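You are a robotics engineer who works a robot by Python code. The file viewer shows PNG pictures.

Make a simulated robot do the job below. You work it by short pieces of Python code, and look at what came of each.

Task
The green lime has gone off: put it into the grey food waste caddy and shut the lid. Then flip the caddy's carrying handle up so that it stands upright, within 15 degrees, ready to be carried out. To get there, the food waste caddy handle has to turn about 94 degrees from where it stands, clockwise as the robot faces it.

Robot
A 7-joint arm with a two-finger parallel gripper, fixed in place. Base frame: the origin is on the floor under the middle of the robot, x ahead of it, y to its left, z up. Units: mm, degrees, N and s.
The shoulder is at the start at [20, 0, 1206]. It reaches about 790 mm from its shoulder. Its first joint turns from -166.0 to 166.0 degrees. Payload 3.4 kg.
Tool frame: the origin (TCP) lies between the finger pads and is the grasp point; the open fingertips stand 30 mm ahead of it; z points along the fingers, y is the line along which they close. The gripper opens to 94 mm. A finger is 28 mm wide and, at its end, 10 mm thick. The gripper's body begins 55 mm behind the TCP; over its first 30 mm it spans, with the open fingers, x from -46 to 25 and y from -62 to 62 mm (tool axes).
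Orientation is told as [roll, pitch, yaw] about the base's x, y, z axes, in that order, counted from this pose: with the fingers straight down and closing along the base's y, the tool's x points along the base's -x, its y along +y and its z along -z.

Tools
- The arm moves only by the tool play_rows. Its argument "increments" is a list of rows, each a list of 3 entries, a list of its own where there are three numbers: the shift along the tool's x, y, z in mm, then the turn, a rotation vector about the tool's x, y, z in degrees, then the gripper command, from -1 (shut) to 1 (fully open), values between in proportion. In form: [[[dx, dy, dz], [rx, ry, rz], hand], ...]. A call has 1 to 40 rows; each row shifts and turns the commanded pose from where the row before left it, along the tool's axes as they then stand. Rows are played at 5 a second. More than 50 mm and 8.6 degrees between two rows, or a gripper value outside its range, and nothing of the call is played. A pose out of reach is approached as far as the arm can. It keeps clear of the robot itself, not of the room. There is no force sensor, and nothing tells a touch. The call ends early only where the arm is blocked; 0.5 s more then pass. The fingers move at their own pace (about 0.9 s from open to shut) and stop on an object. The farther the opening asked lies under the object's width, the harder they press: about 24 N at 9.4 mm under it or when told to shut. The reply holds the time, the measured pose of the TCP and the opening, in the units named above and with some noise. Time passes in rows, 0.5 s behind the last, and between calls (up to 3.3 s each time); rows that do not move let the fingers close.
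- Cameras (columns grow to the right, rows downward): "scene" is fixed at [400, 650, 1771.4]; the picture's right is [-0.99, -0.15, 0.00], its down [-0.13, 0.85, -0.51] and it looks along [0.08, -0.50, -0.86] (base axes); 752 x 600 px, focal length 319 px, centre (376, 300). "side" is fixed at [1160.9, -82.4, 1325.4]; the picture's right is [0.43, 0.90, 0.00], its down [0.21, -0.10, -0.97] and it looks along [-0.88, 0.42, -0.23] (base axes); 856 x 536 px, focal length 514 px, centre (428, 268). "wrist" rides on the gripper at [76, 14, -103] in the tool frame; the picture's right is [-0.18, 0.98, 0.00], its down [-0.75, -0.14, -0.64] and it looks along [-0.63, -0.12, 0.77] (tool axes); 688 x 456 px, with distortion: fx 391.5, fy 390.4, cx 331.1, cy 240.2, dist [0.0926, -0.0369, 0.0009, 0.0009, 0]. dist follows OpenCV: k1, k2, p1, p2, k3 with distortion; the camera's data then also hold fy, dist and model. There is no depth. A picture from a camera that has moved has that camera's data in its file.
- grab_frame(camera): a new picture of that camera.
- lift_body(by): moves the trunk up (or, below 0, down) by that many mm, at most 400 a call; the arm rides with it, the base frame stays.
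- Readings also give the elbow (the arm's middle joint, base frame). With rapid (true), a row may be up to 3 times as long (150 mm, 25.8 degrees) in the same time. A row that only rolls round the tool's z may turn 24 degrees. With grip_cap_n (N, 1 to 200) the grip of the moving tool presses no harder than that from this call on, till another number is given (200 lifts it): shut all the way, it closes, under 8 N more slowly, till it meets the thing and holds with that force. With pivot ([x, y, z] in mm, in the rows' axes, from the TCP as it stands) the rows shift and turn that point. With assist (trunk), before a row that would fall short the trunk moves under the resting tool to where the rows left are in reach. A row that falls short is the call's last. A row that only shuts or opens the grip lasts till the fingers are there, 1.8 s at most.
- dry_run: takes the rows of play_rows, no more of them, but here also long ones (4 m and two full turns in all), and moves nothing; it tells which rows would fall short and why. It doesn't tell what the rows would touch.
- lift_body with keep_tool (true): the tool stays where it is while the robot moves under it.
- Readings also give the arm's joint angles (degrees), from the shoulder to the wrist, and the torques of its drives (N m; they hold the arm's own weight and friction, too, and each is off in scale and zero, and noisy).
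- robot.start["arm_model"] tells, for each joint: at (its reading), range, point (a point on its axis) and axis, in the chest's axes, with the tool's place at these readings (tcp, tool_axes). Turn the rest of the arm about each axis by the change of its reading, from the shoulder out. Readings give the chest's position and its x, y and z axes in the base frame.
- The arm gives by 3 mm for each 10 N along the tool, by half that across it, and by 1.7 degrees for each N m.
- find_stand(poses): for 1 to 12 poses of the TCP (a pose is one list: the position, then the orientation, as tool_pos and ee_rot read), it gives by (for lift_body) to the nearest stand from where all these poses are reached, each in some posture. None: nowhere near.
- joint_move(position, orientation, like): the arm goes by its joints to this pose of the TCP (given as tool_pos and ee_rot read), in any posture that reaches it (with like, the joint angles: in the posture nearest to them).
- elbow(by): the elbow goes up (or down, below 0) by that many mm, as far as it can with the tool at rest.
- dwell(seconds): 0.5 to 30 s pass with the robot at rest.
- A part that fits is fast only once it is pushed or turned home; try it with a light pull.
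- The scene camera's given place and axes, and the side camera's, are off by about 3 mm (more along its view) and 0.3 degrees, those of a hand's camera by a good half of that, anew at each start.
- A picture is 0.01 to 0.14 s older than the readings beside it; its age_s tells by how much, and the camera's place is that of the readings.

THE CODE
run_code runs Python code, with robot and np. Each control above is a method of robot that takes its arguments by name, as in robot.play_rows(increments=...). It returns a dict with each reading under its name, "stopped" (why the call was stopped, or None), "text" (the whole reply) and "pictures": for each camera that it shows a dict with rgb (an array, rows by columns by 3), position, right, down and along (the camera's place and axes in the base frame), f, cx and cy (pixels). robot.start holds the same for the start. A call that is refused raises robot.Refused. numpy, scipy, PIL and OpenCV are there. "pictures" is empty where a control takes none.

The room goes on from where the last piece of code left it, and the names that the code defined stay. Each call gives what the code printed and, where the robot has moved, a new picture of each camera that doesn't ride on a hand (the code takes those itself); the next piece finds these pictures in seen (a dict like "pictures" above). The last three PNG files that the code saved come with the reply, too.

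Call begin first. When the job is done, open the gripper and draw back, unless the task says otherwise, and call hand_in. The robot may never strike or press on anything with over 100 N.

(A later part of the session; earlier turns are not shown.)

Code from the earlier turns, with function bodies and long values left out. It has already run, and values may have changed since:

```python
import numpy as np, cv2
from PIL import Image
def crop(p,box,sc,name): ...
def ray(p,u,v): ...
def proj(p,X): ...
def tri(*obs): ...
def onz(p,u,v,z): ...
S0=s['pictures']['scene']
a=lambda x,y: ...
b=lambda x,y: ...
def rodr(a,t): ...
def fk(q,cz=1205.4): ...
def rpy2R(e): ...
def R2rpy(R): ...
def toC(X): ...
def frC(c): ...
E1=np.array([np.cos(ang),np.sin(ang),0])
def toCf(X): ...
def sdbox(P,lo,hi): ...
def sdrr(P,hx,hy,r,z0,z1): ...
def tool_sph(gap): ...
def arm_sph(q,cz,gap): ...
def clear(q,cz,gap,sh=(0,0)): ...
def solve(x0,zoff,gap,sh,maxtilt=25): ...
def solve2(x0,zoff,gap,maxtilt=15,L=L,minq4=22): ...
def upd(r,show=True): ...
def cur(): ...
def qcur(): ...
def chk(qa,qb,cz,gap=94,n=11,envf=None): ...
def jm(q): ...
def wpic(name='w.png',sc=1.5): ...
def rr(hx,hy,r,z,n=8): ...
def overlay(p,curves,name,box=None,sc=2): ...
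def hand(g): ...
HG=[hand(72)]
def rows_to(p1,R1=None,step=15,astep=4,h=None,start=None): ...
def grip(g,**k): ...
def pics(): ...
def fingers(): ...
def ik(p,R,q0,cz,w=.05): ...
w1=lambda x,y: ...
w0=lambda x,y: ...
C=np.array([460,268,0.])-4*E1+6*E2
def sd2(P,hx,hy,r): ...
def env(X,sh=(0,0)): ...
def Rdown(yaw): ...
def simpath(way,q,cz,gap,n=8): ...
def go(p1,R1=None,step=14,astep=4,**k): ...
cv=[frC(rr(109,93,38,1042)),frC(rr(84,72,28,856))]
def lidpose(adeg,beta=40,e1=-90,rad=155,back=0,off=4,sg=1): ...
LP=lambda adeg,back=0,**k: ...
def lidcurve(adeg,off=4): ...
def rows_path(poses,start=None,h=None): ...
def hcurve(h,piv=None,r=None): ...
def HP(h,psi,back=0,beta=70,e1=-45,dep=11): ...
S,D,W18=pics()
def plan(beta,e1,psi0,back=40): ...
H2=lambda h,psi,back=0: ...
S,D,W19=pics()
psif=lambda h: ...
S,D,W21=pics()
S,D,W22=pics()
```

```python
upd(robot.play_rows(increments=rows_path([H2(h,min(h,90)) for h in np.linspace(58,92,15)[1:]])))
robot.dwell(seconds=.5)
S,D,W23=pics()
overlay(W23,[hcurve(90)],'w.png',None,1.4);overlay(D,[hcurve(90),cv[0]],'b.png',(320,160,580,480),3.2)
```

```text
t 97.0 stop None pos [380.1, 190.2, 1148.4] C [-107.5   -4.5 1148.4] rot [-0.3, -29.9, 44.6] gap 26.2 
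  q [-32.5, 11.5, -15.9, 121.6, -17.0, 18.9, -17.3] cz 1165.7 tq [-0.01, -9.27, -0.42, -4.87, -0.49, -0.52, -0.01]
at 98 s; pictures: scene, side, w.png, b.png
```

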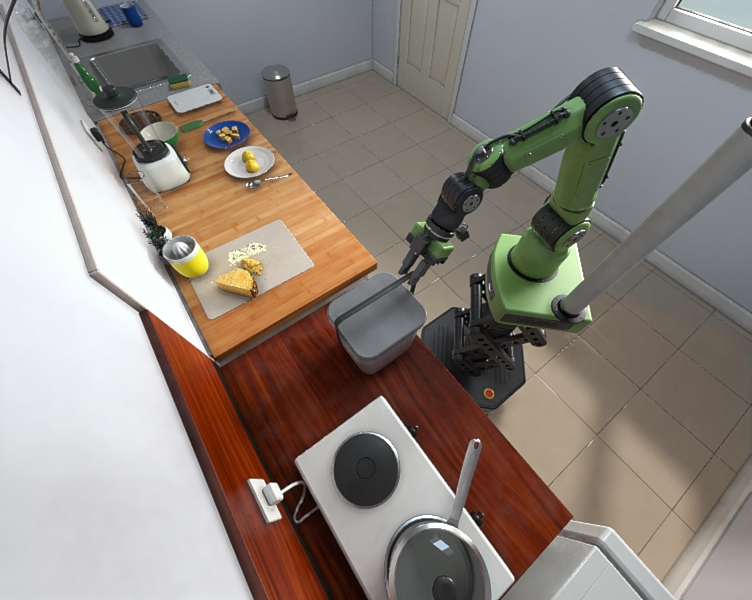

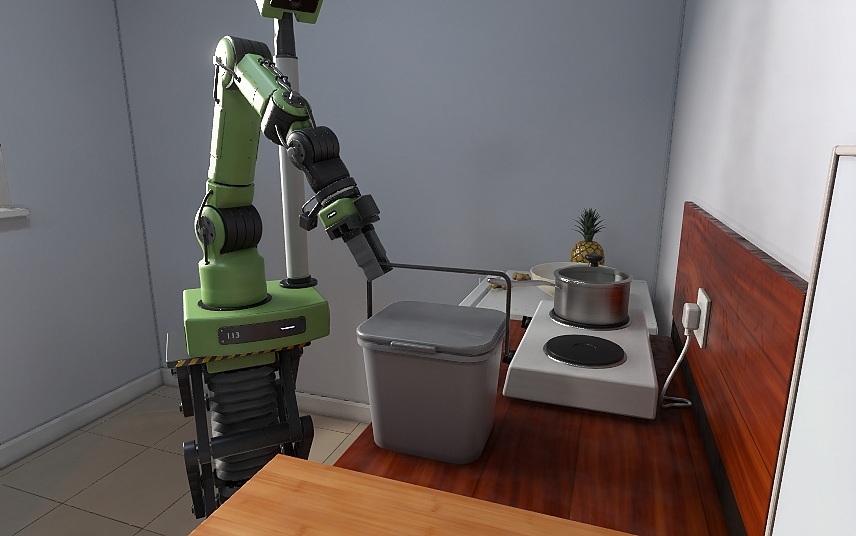

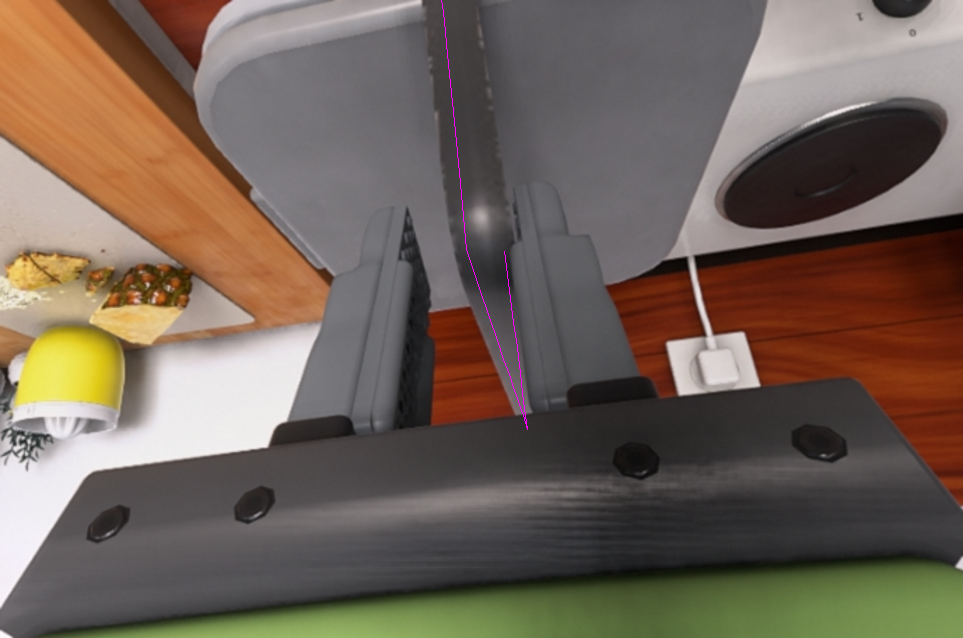

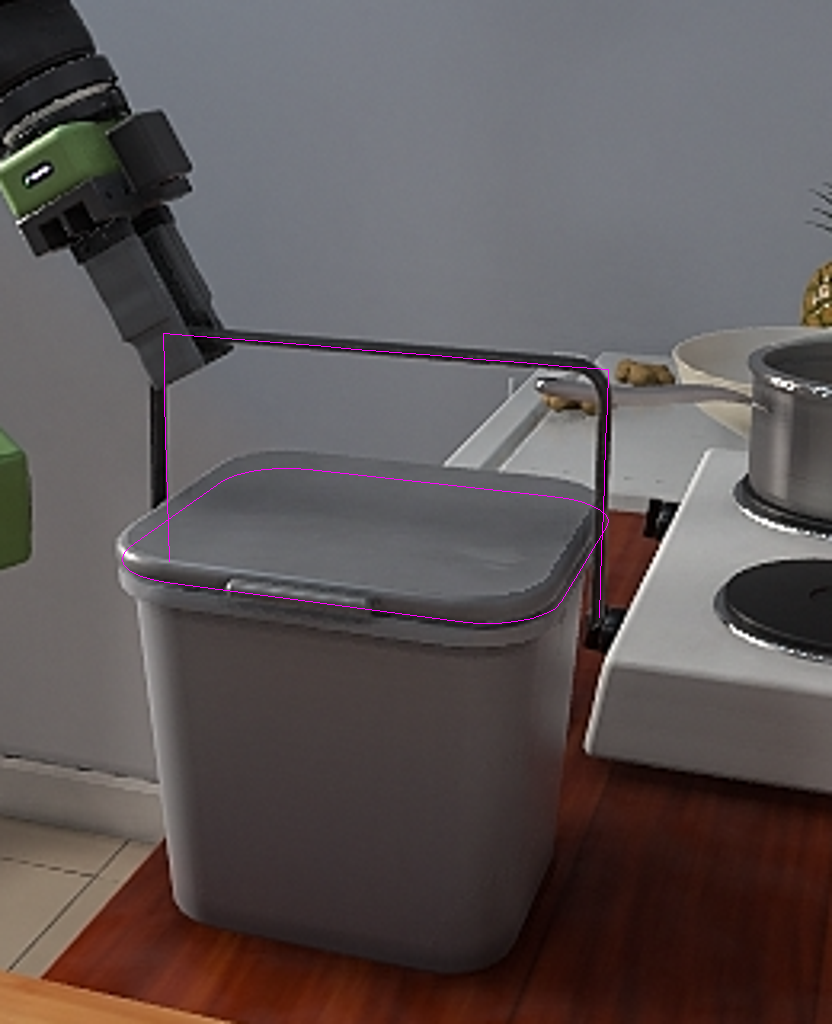

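```python
upd(robot.play_rows(increments=rows_path([H2(93,90)])))
grip(55)
upd(robot.dwell(seconds=3))
S,D,W24=pics()
overlay(W24,[hcurve(90)],'w.png',None,1.4)
```

```text
t 98.0 stop None pos [379.2, 189.2, 1147.0] C [-108.9   -4.6 1147. ] rot [0.2, -30.2, 44.9] gap 26.2 
  q [-32.0, 11.7, -16.0, 121.9, -18.0, 18.4, -17.9] cz 1165.7 tq [0.23, -9.6, -0.25, -4.43, -0.57, -0.6, -0.04]
t 99.2 stop None pos [378.1, 191.1, 1146.4] C [-108.3   -2.5 1146.4] rot [0.2, -30.0, 45.4] gap 55.2 
  q [-31.8, 11.8, -16.1, 121.9, -18.4, 18.6, -18.4] cz 1165.7 tq [0.02, -9.79, -0.14, -4.62, -0.49, -0.52, 0.0]
t 102.2 stop None pos [378.1, 191.1, 1146.4] C [-108.3   -2.5 1146.4] rot [0.2, -30.0, 45.4] gap 55.2 
  q [-31.8, 11.8, -16.1, 121.9, -18.4, 18.6, -18.4] cz 1165.7 tq [0.1, -9.65, -0.32, -4.83, -0.45, -0.54, -0.01]
at 102 s; pictures: scene, side, w.png
```

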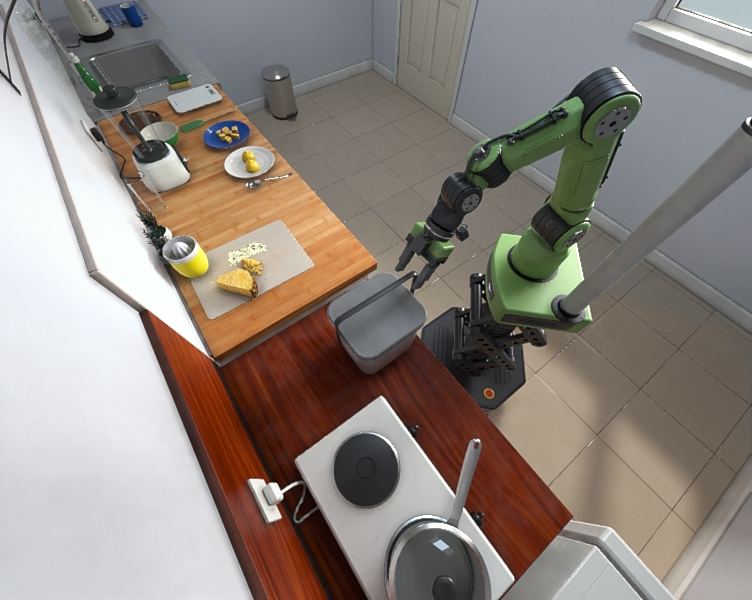

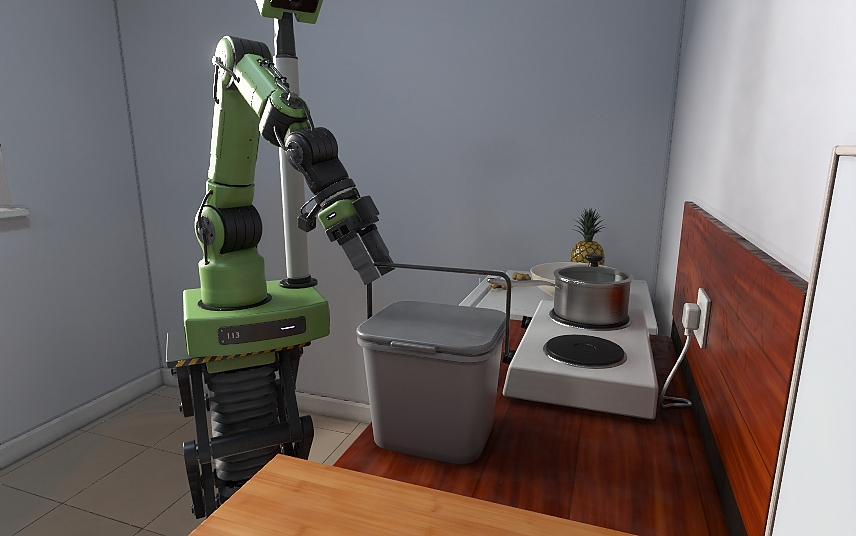

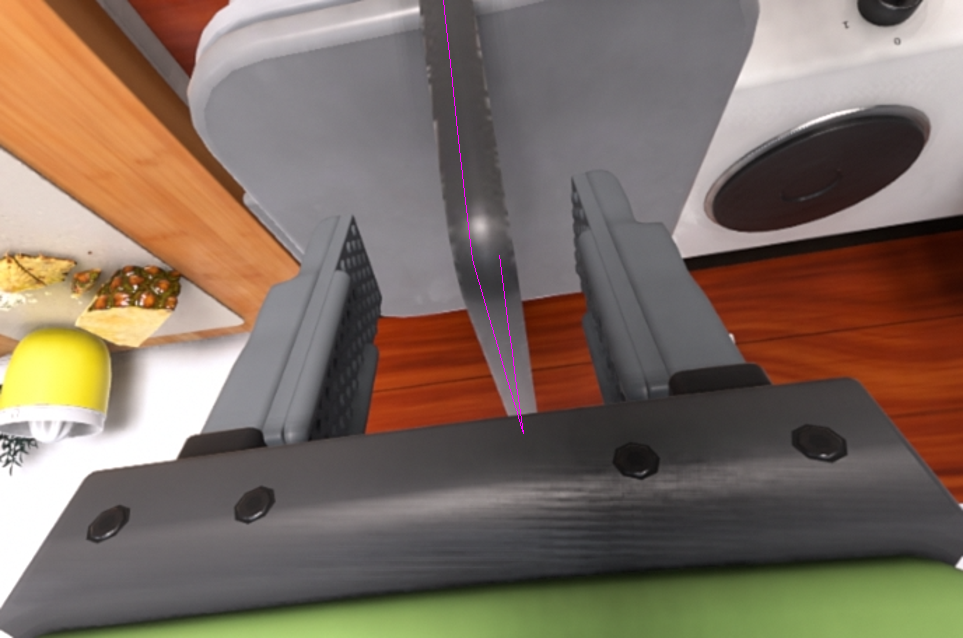

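```python
HG[0]=1.0
go(*H2(92,90,70),step=12)
go(frC([-215,-10,1135]),rpy2R([0,-22,45]),step=14)
upd(robot.dwell(seconds=5))
S,D,W25=pics()
overlay(W25,[hcurve(75)[:8],hcurve(105)[:8]],'w.png',None,1.6)
crop(D,(340,240,540,480),4.5,'b.png');crop(S,(300,240,450,390),6,'a.png')
```

```text
t 103.9 stop None pos [351.4, 165.1, 1208.2] C [-145.6   -2.  1208.2] rot [0.2, -30.1, 44.9] gap 94.1 
  q [-31.1, 0.7, -16.4, 120.3, -17.6, 31.2, -17.4] cz 1165.7 tq [-0.21, -7.05, 0.22, -5.55, -0.52, -0.56, 0.02]
  clear (126, 'lid')
t 105.8 stop None pos [310.1, 110.4, 1135.9] C [-213.4  -11.4 1135.9] rot [0.1, -22.3, 44.7] gap 94.1 
  q [-27.5, 0.7, -19.1, 135.9, -14.5, 24.4, -28.0] cz 1165.7 tq [0.14, -6.37, -0.07, -4.53, -0.42, -0.35, 0.0]
  clear (102, 'lid')
t 110.8 stop None pos [310.3, 110.6, 1136.2] C [-213.2  -11.4 1136.2] rot [0.1, -22.3, 44.7] gap 94.1 
  q [-27.5, 0.7, -19.0, 135.8, -14.5, 24.5, -27.9] cz 1165.7 tq [-0.09, -6.33, 0.16, -4.4, -0.48, -0.39, 0.0]
at 111 s; pictures: scene, side, w.png, b.png, a.png
```

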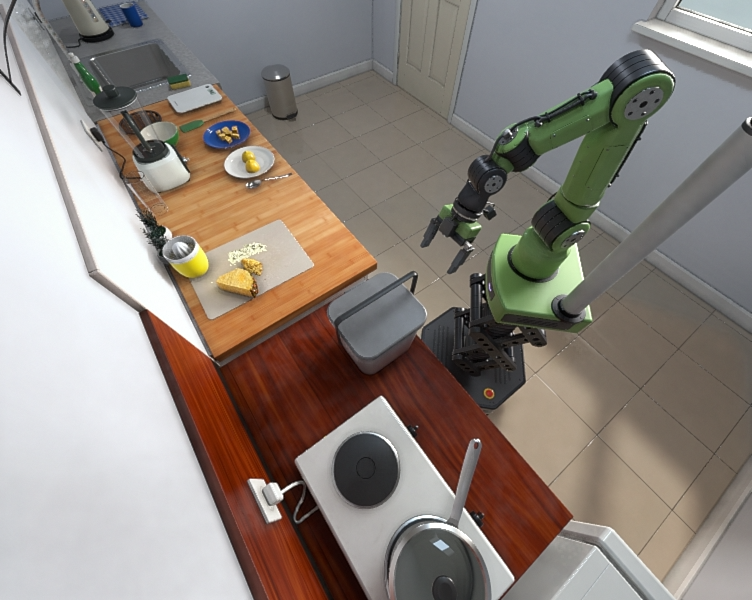

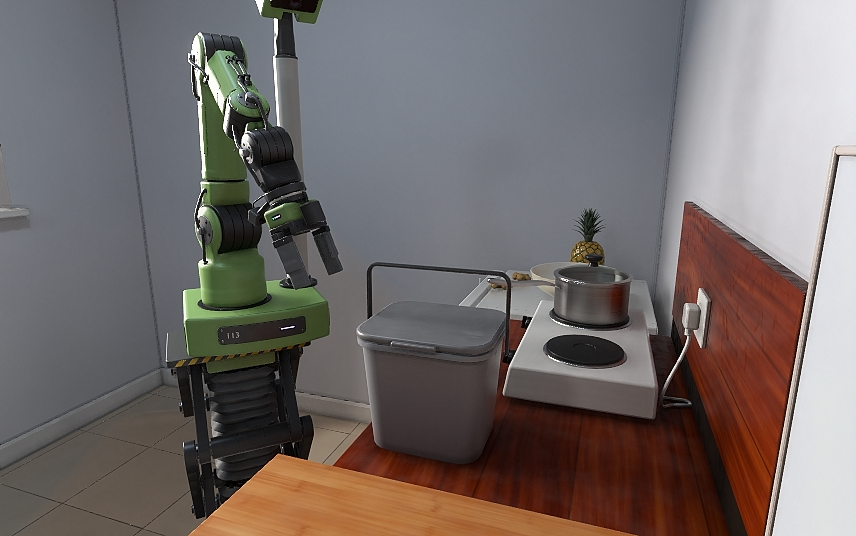

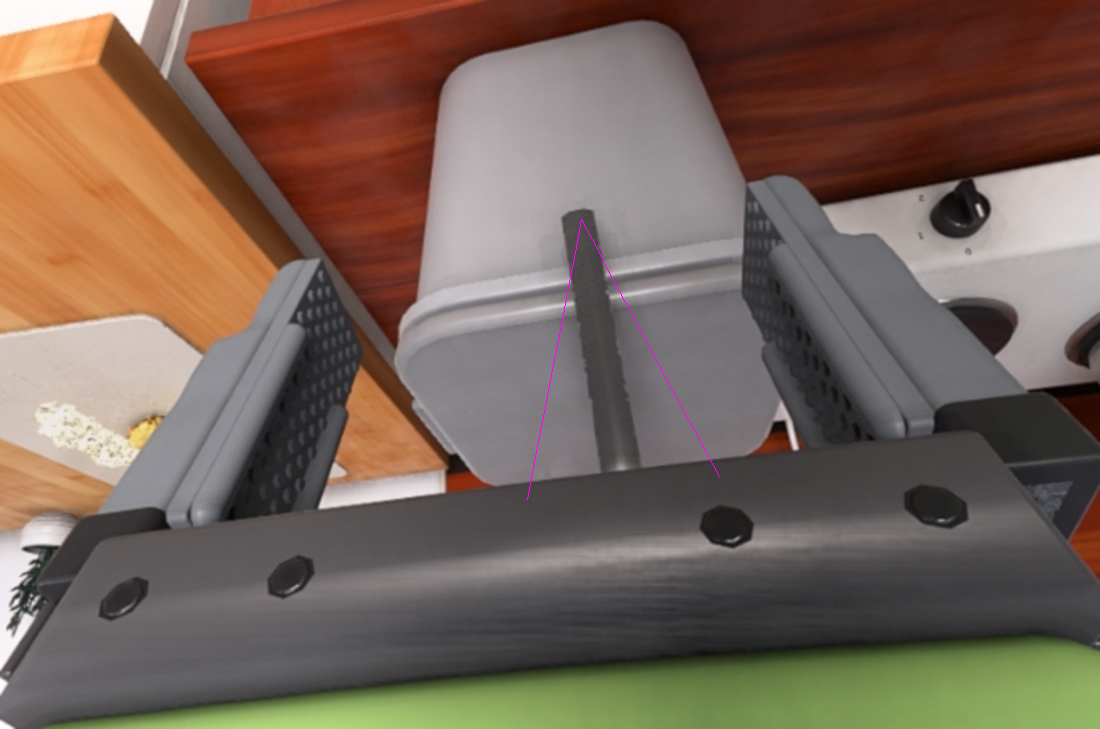

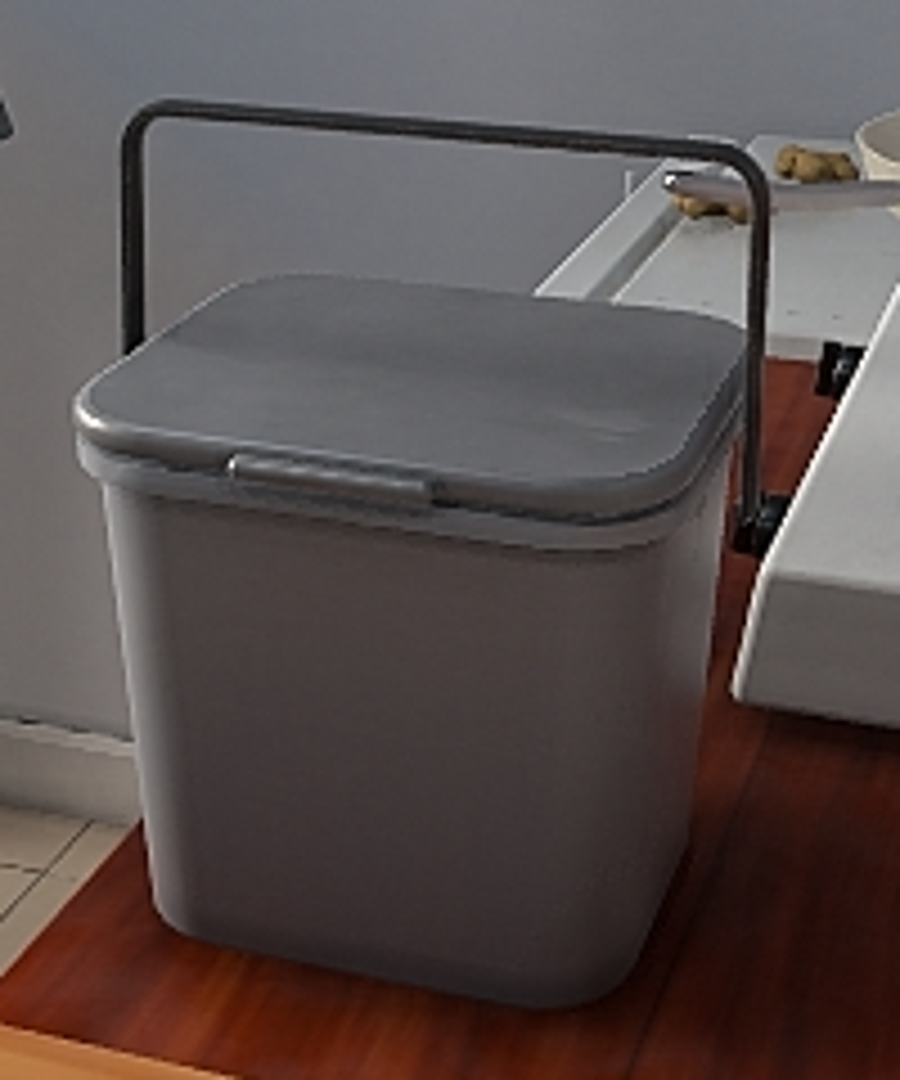

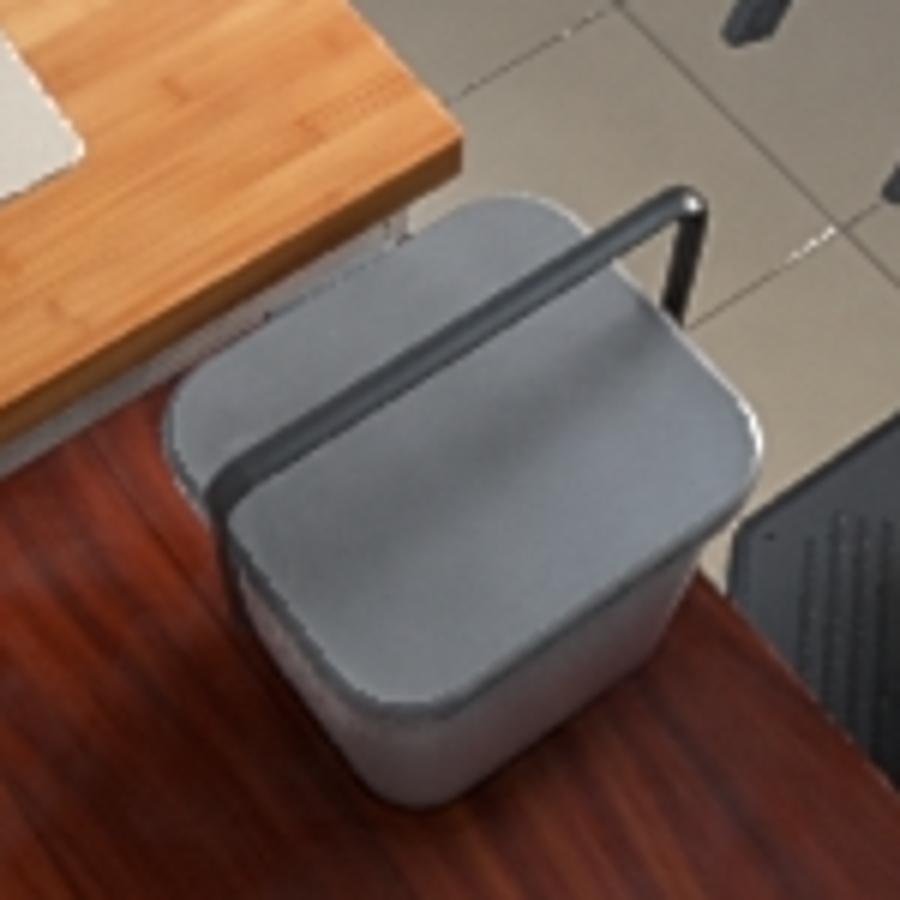

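```python
sa=lambda x,y:(S,300+x/6-.42,240+y/6-.42);sb=lambda x,y:(D,340+x/4.5-.39,240+y/4.5-.39)
print('tab',toC(tri(sa(410,238),sb(232,466))[0]),toC(tri(sa(268,317),sb(430,494))[0]))
print('handle corners',toC(tri(sa(690,200),sb(140,115))[0]),toC(tri(sa(222,495),sb(748,163))[0]))
def one1(p,u,v,e1):
    o,d=ray(p,u,v);return toC(o+d*(e1-(o-C)@E1)/(d@E1))
lo=one1(W25,579/1.6,220/1.6,-118);hi=one1(W25,619/1.6,462/1.6,-118);print(lo,hi,'tilt',np.degrees(np.arctan2(hi[1]-lo[1],hi[2]-lo[2])))
go(frC([-235,-10,1260]),Rdown(45),step=18)
upd(robot.dwell(seconds=5))
S,D,W=pics()
df=np.abs(cv2.GaussianBlur(S['rgb'].astype(float),(0,0),1)-cv2.GaussianBlur(S0['rgb'].astype(float),(0,0),1)).max(2)
Image.fromarray(np.clip(df*4,0,255).astype(np.uint8)).save('a.png')
crop(W18,(30,60,400,270),3,'b.png')
```

```text
tab [ -37.3 -102.  1048.1] [  35.  -105.9 1048.3]
handle corners [-111.5   -2.6 1135.8] [ 113.4   -1.1 1136.5]
[-118.     1.1 1015.5] [-118.     2.9 1125.5] tilt 0.9374836308723203
t 112.6 stop None pos [293.7, 95.3, 1259.0] C [-235.7  -10.5 1259. ] rot [-0.3, 0.2, 45.0] gap 94.1 
  q [-31.7, -0.9, -11.5, 103.8, 2.5, 77.1, -27.3] cz 1165.7 tq [-0.2, -6.43, 0.36, -4.93, 0.01, -0.02, -0.06]
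  clear (210, 'lid')
t 117.6 stop None pos [293.7, 95.2, 1258.5] C [-235.8  -10.6 1258.5] rot [-0.5, 0.3, 44.9] gap 94.1 
  q [-31.7, -0.9, -11.5, 103.9, 2.5, 77.0, -27.3] cz 1165.7 tq [0.23, -6.68, 0.08, -5.34, -0.11, -0.02, 0.01]
at 118 s; pictures: scene, side, a.png, b.png
```

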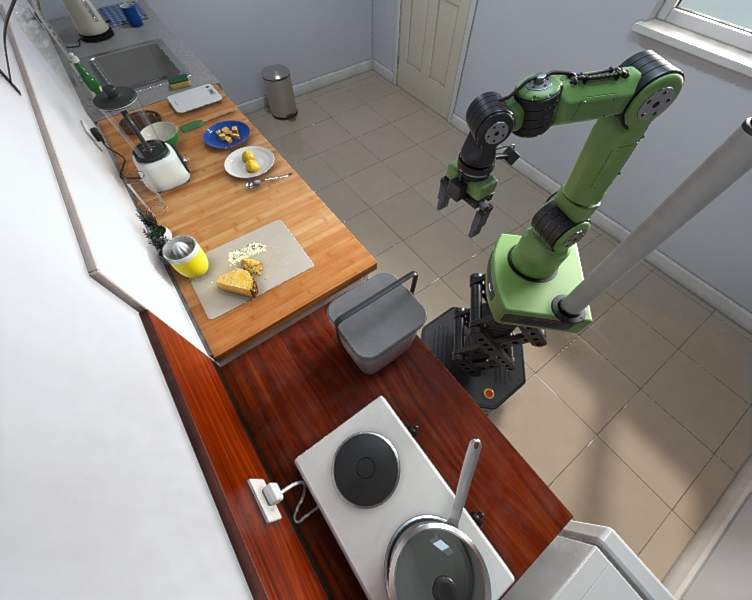

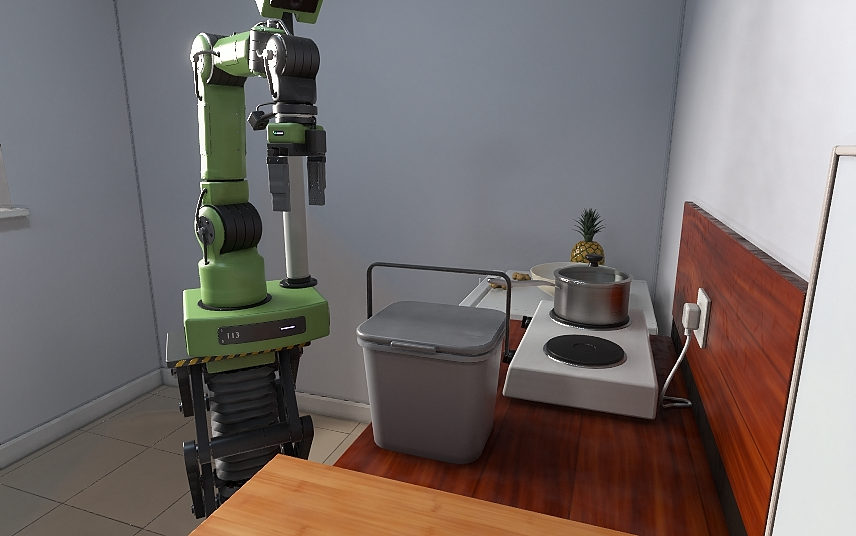

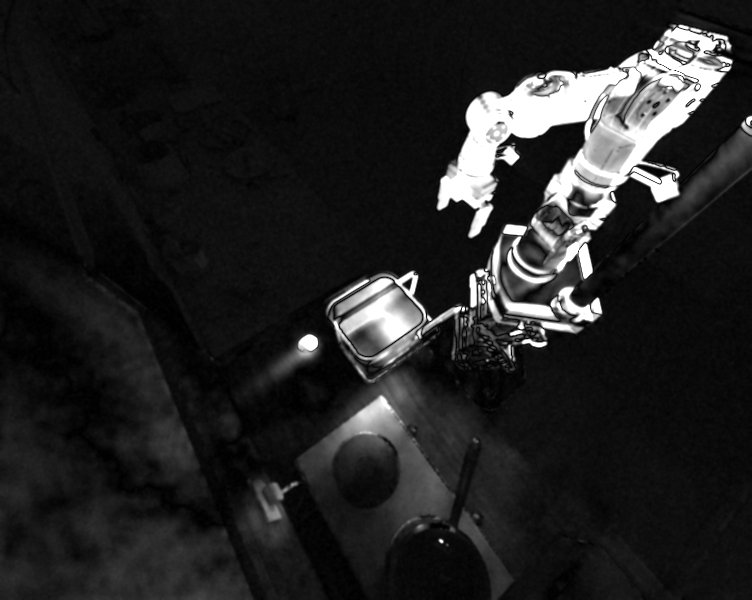

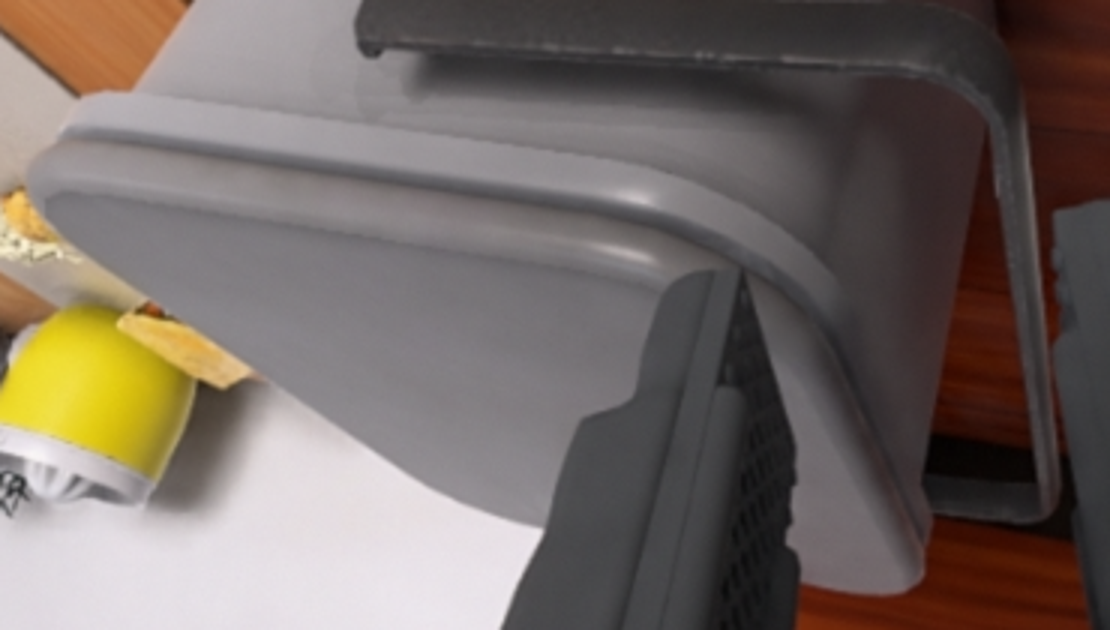

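Request:
hand_in()

```text
Handed in.
```

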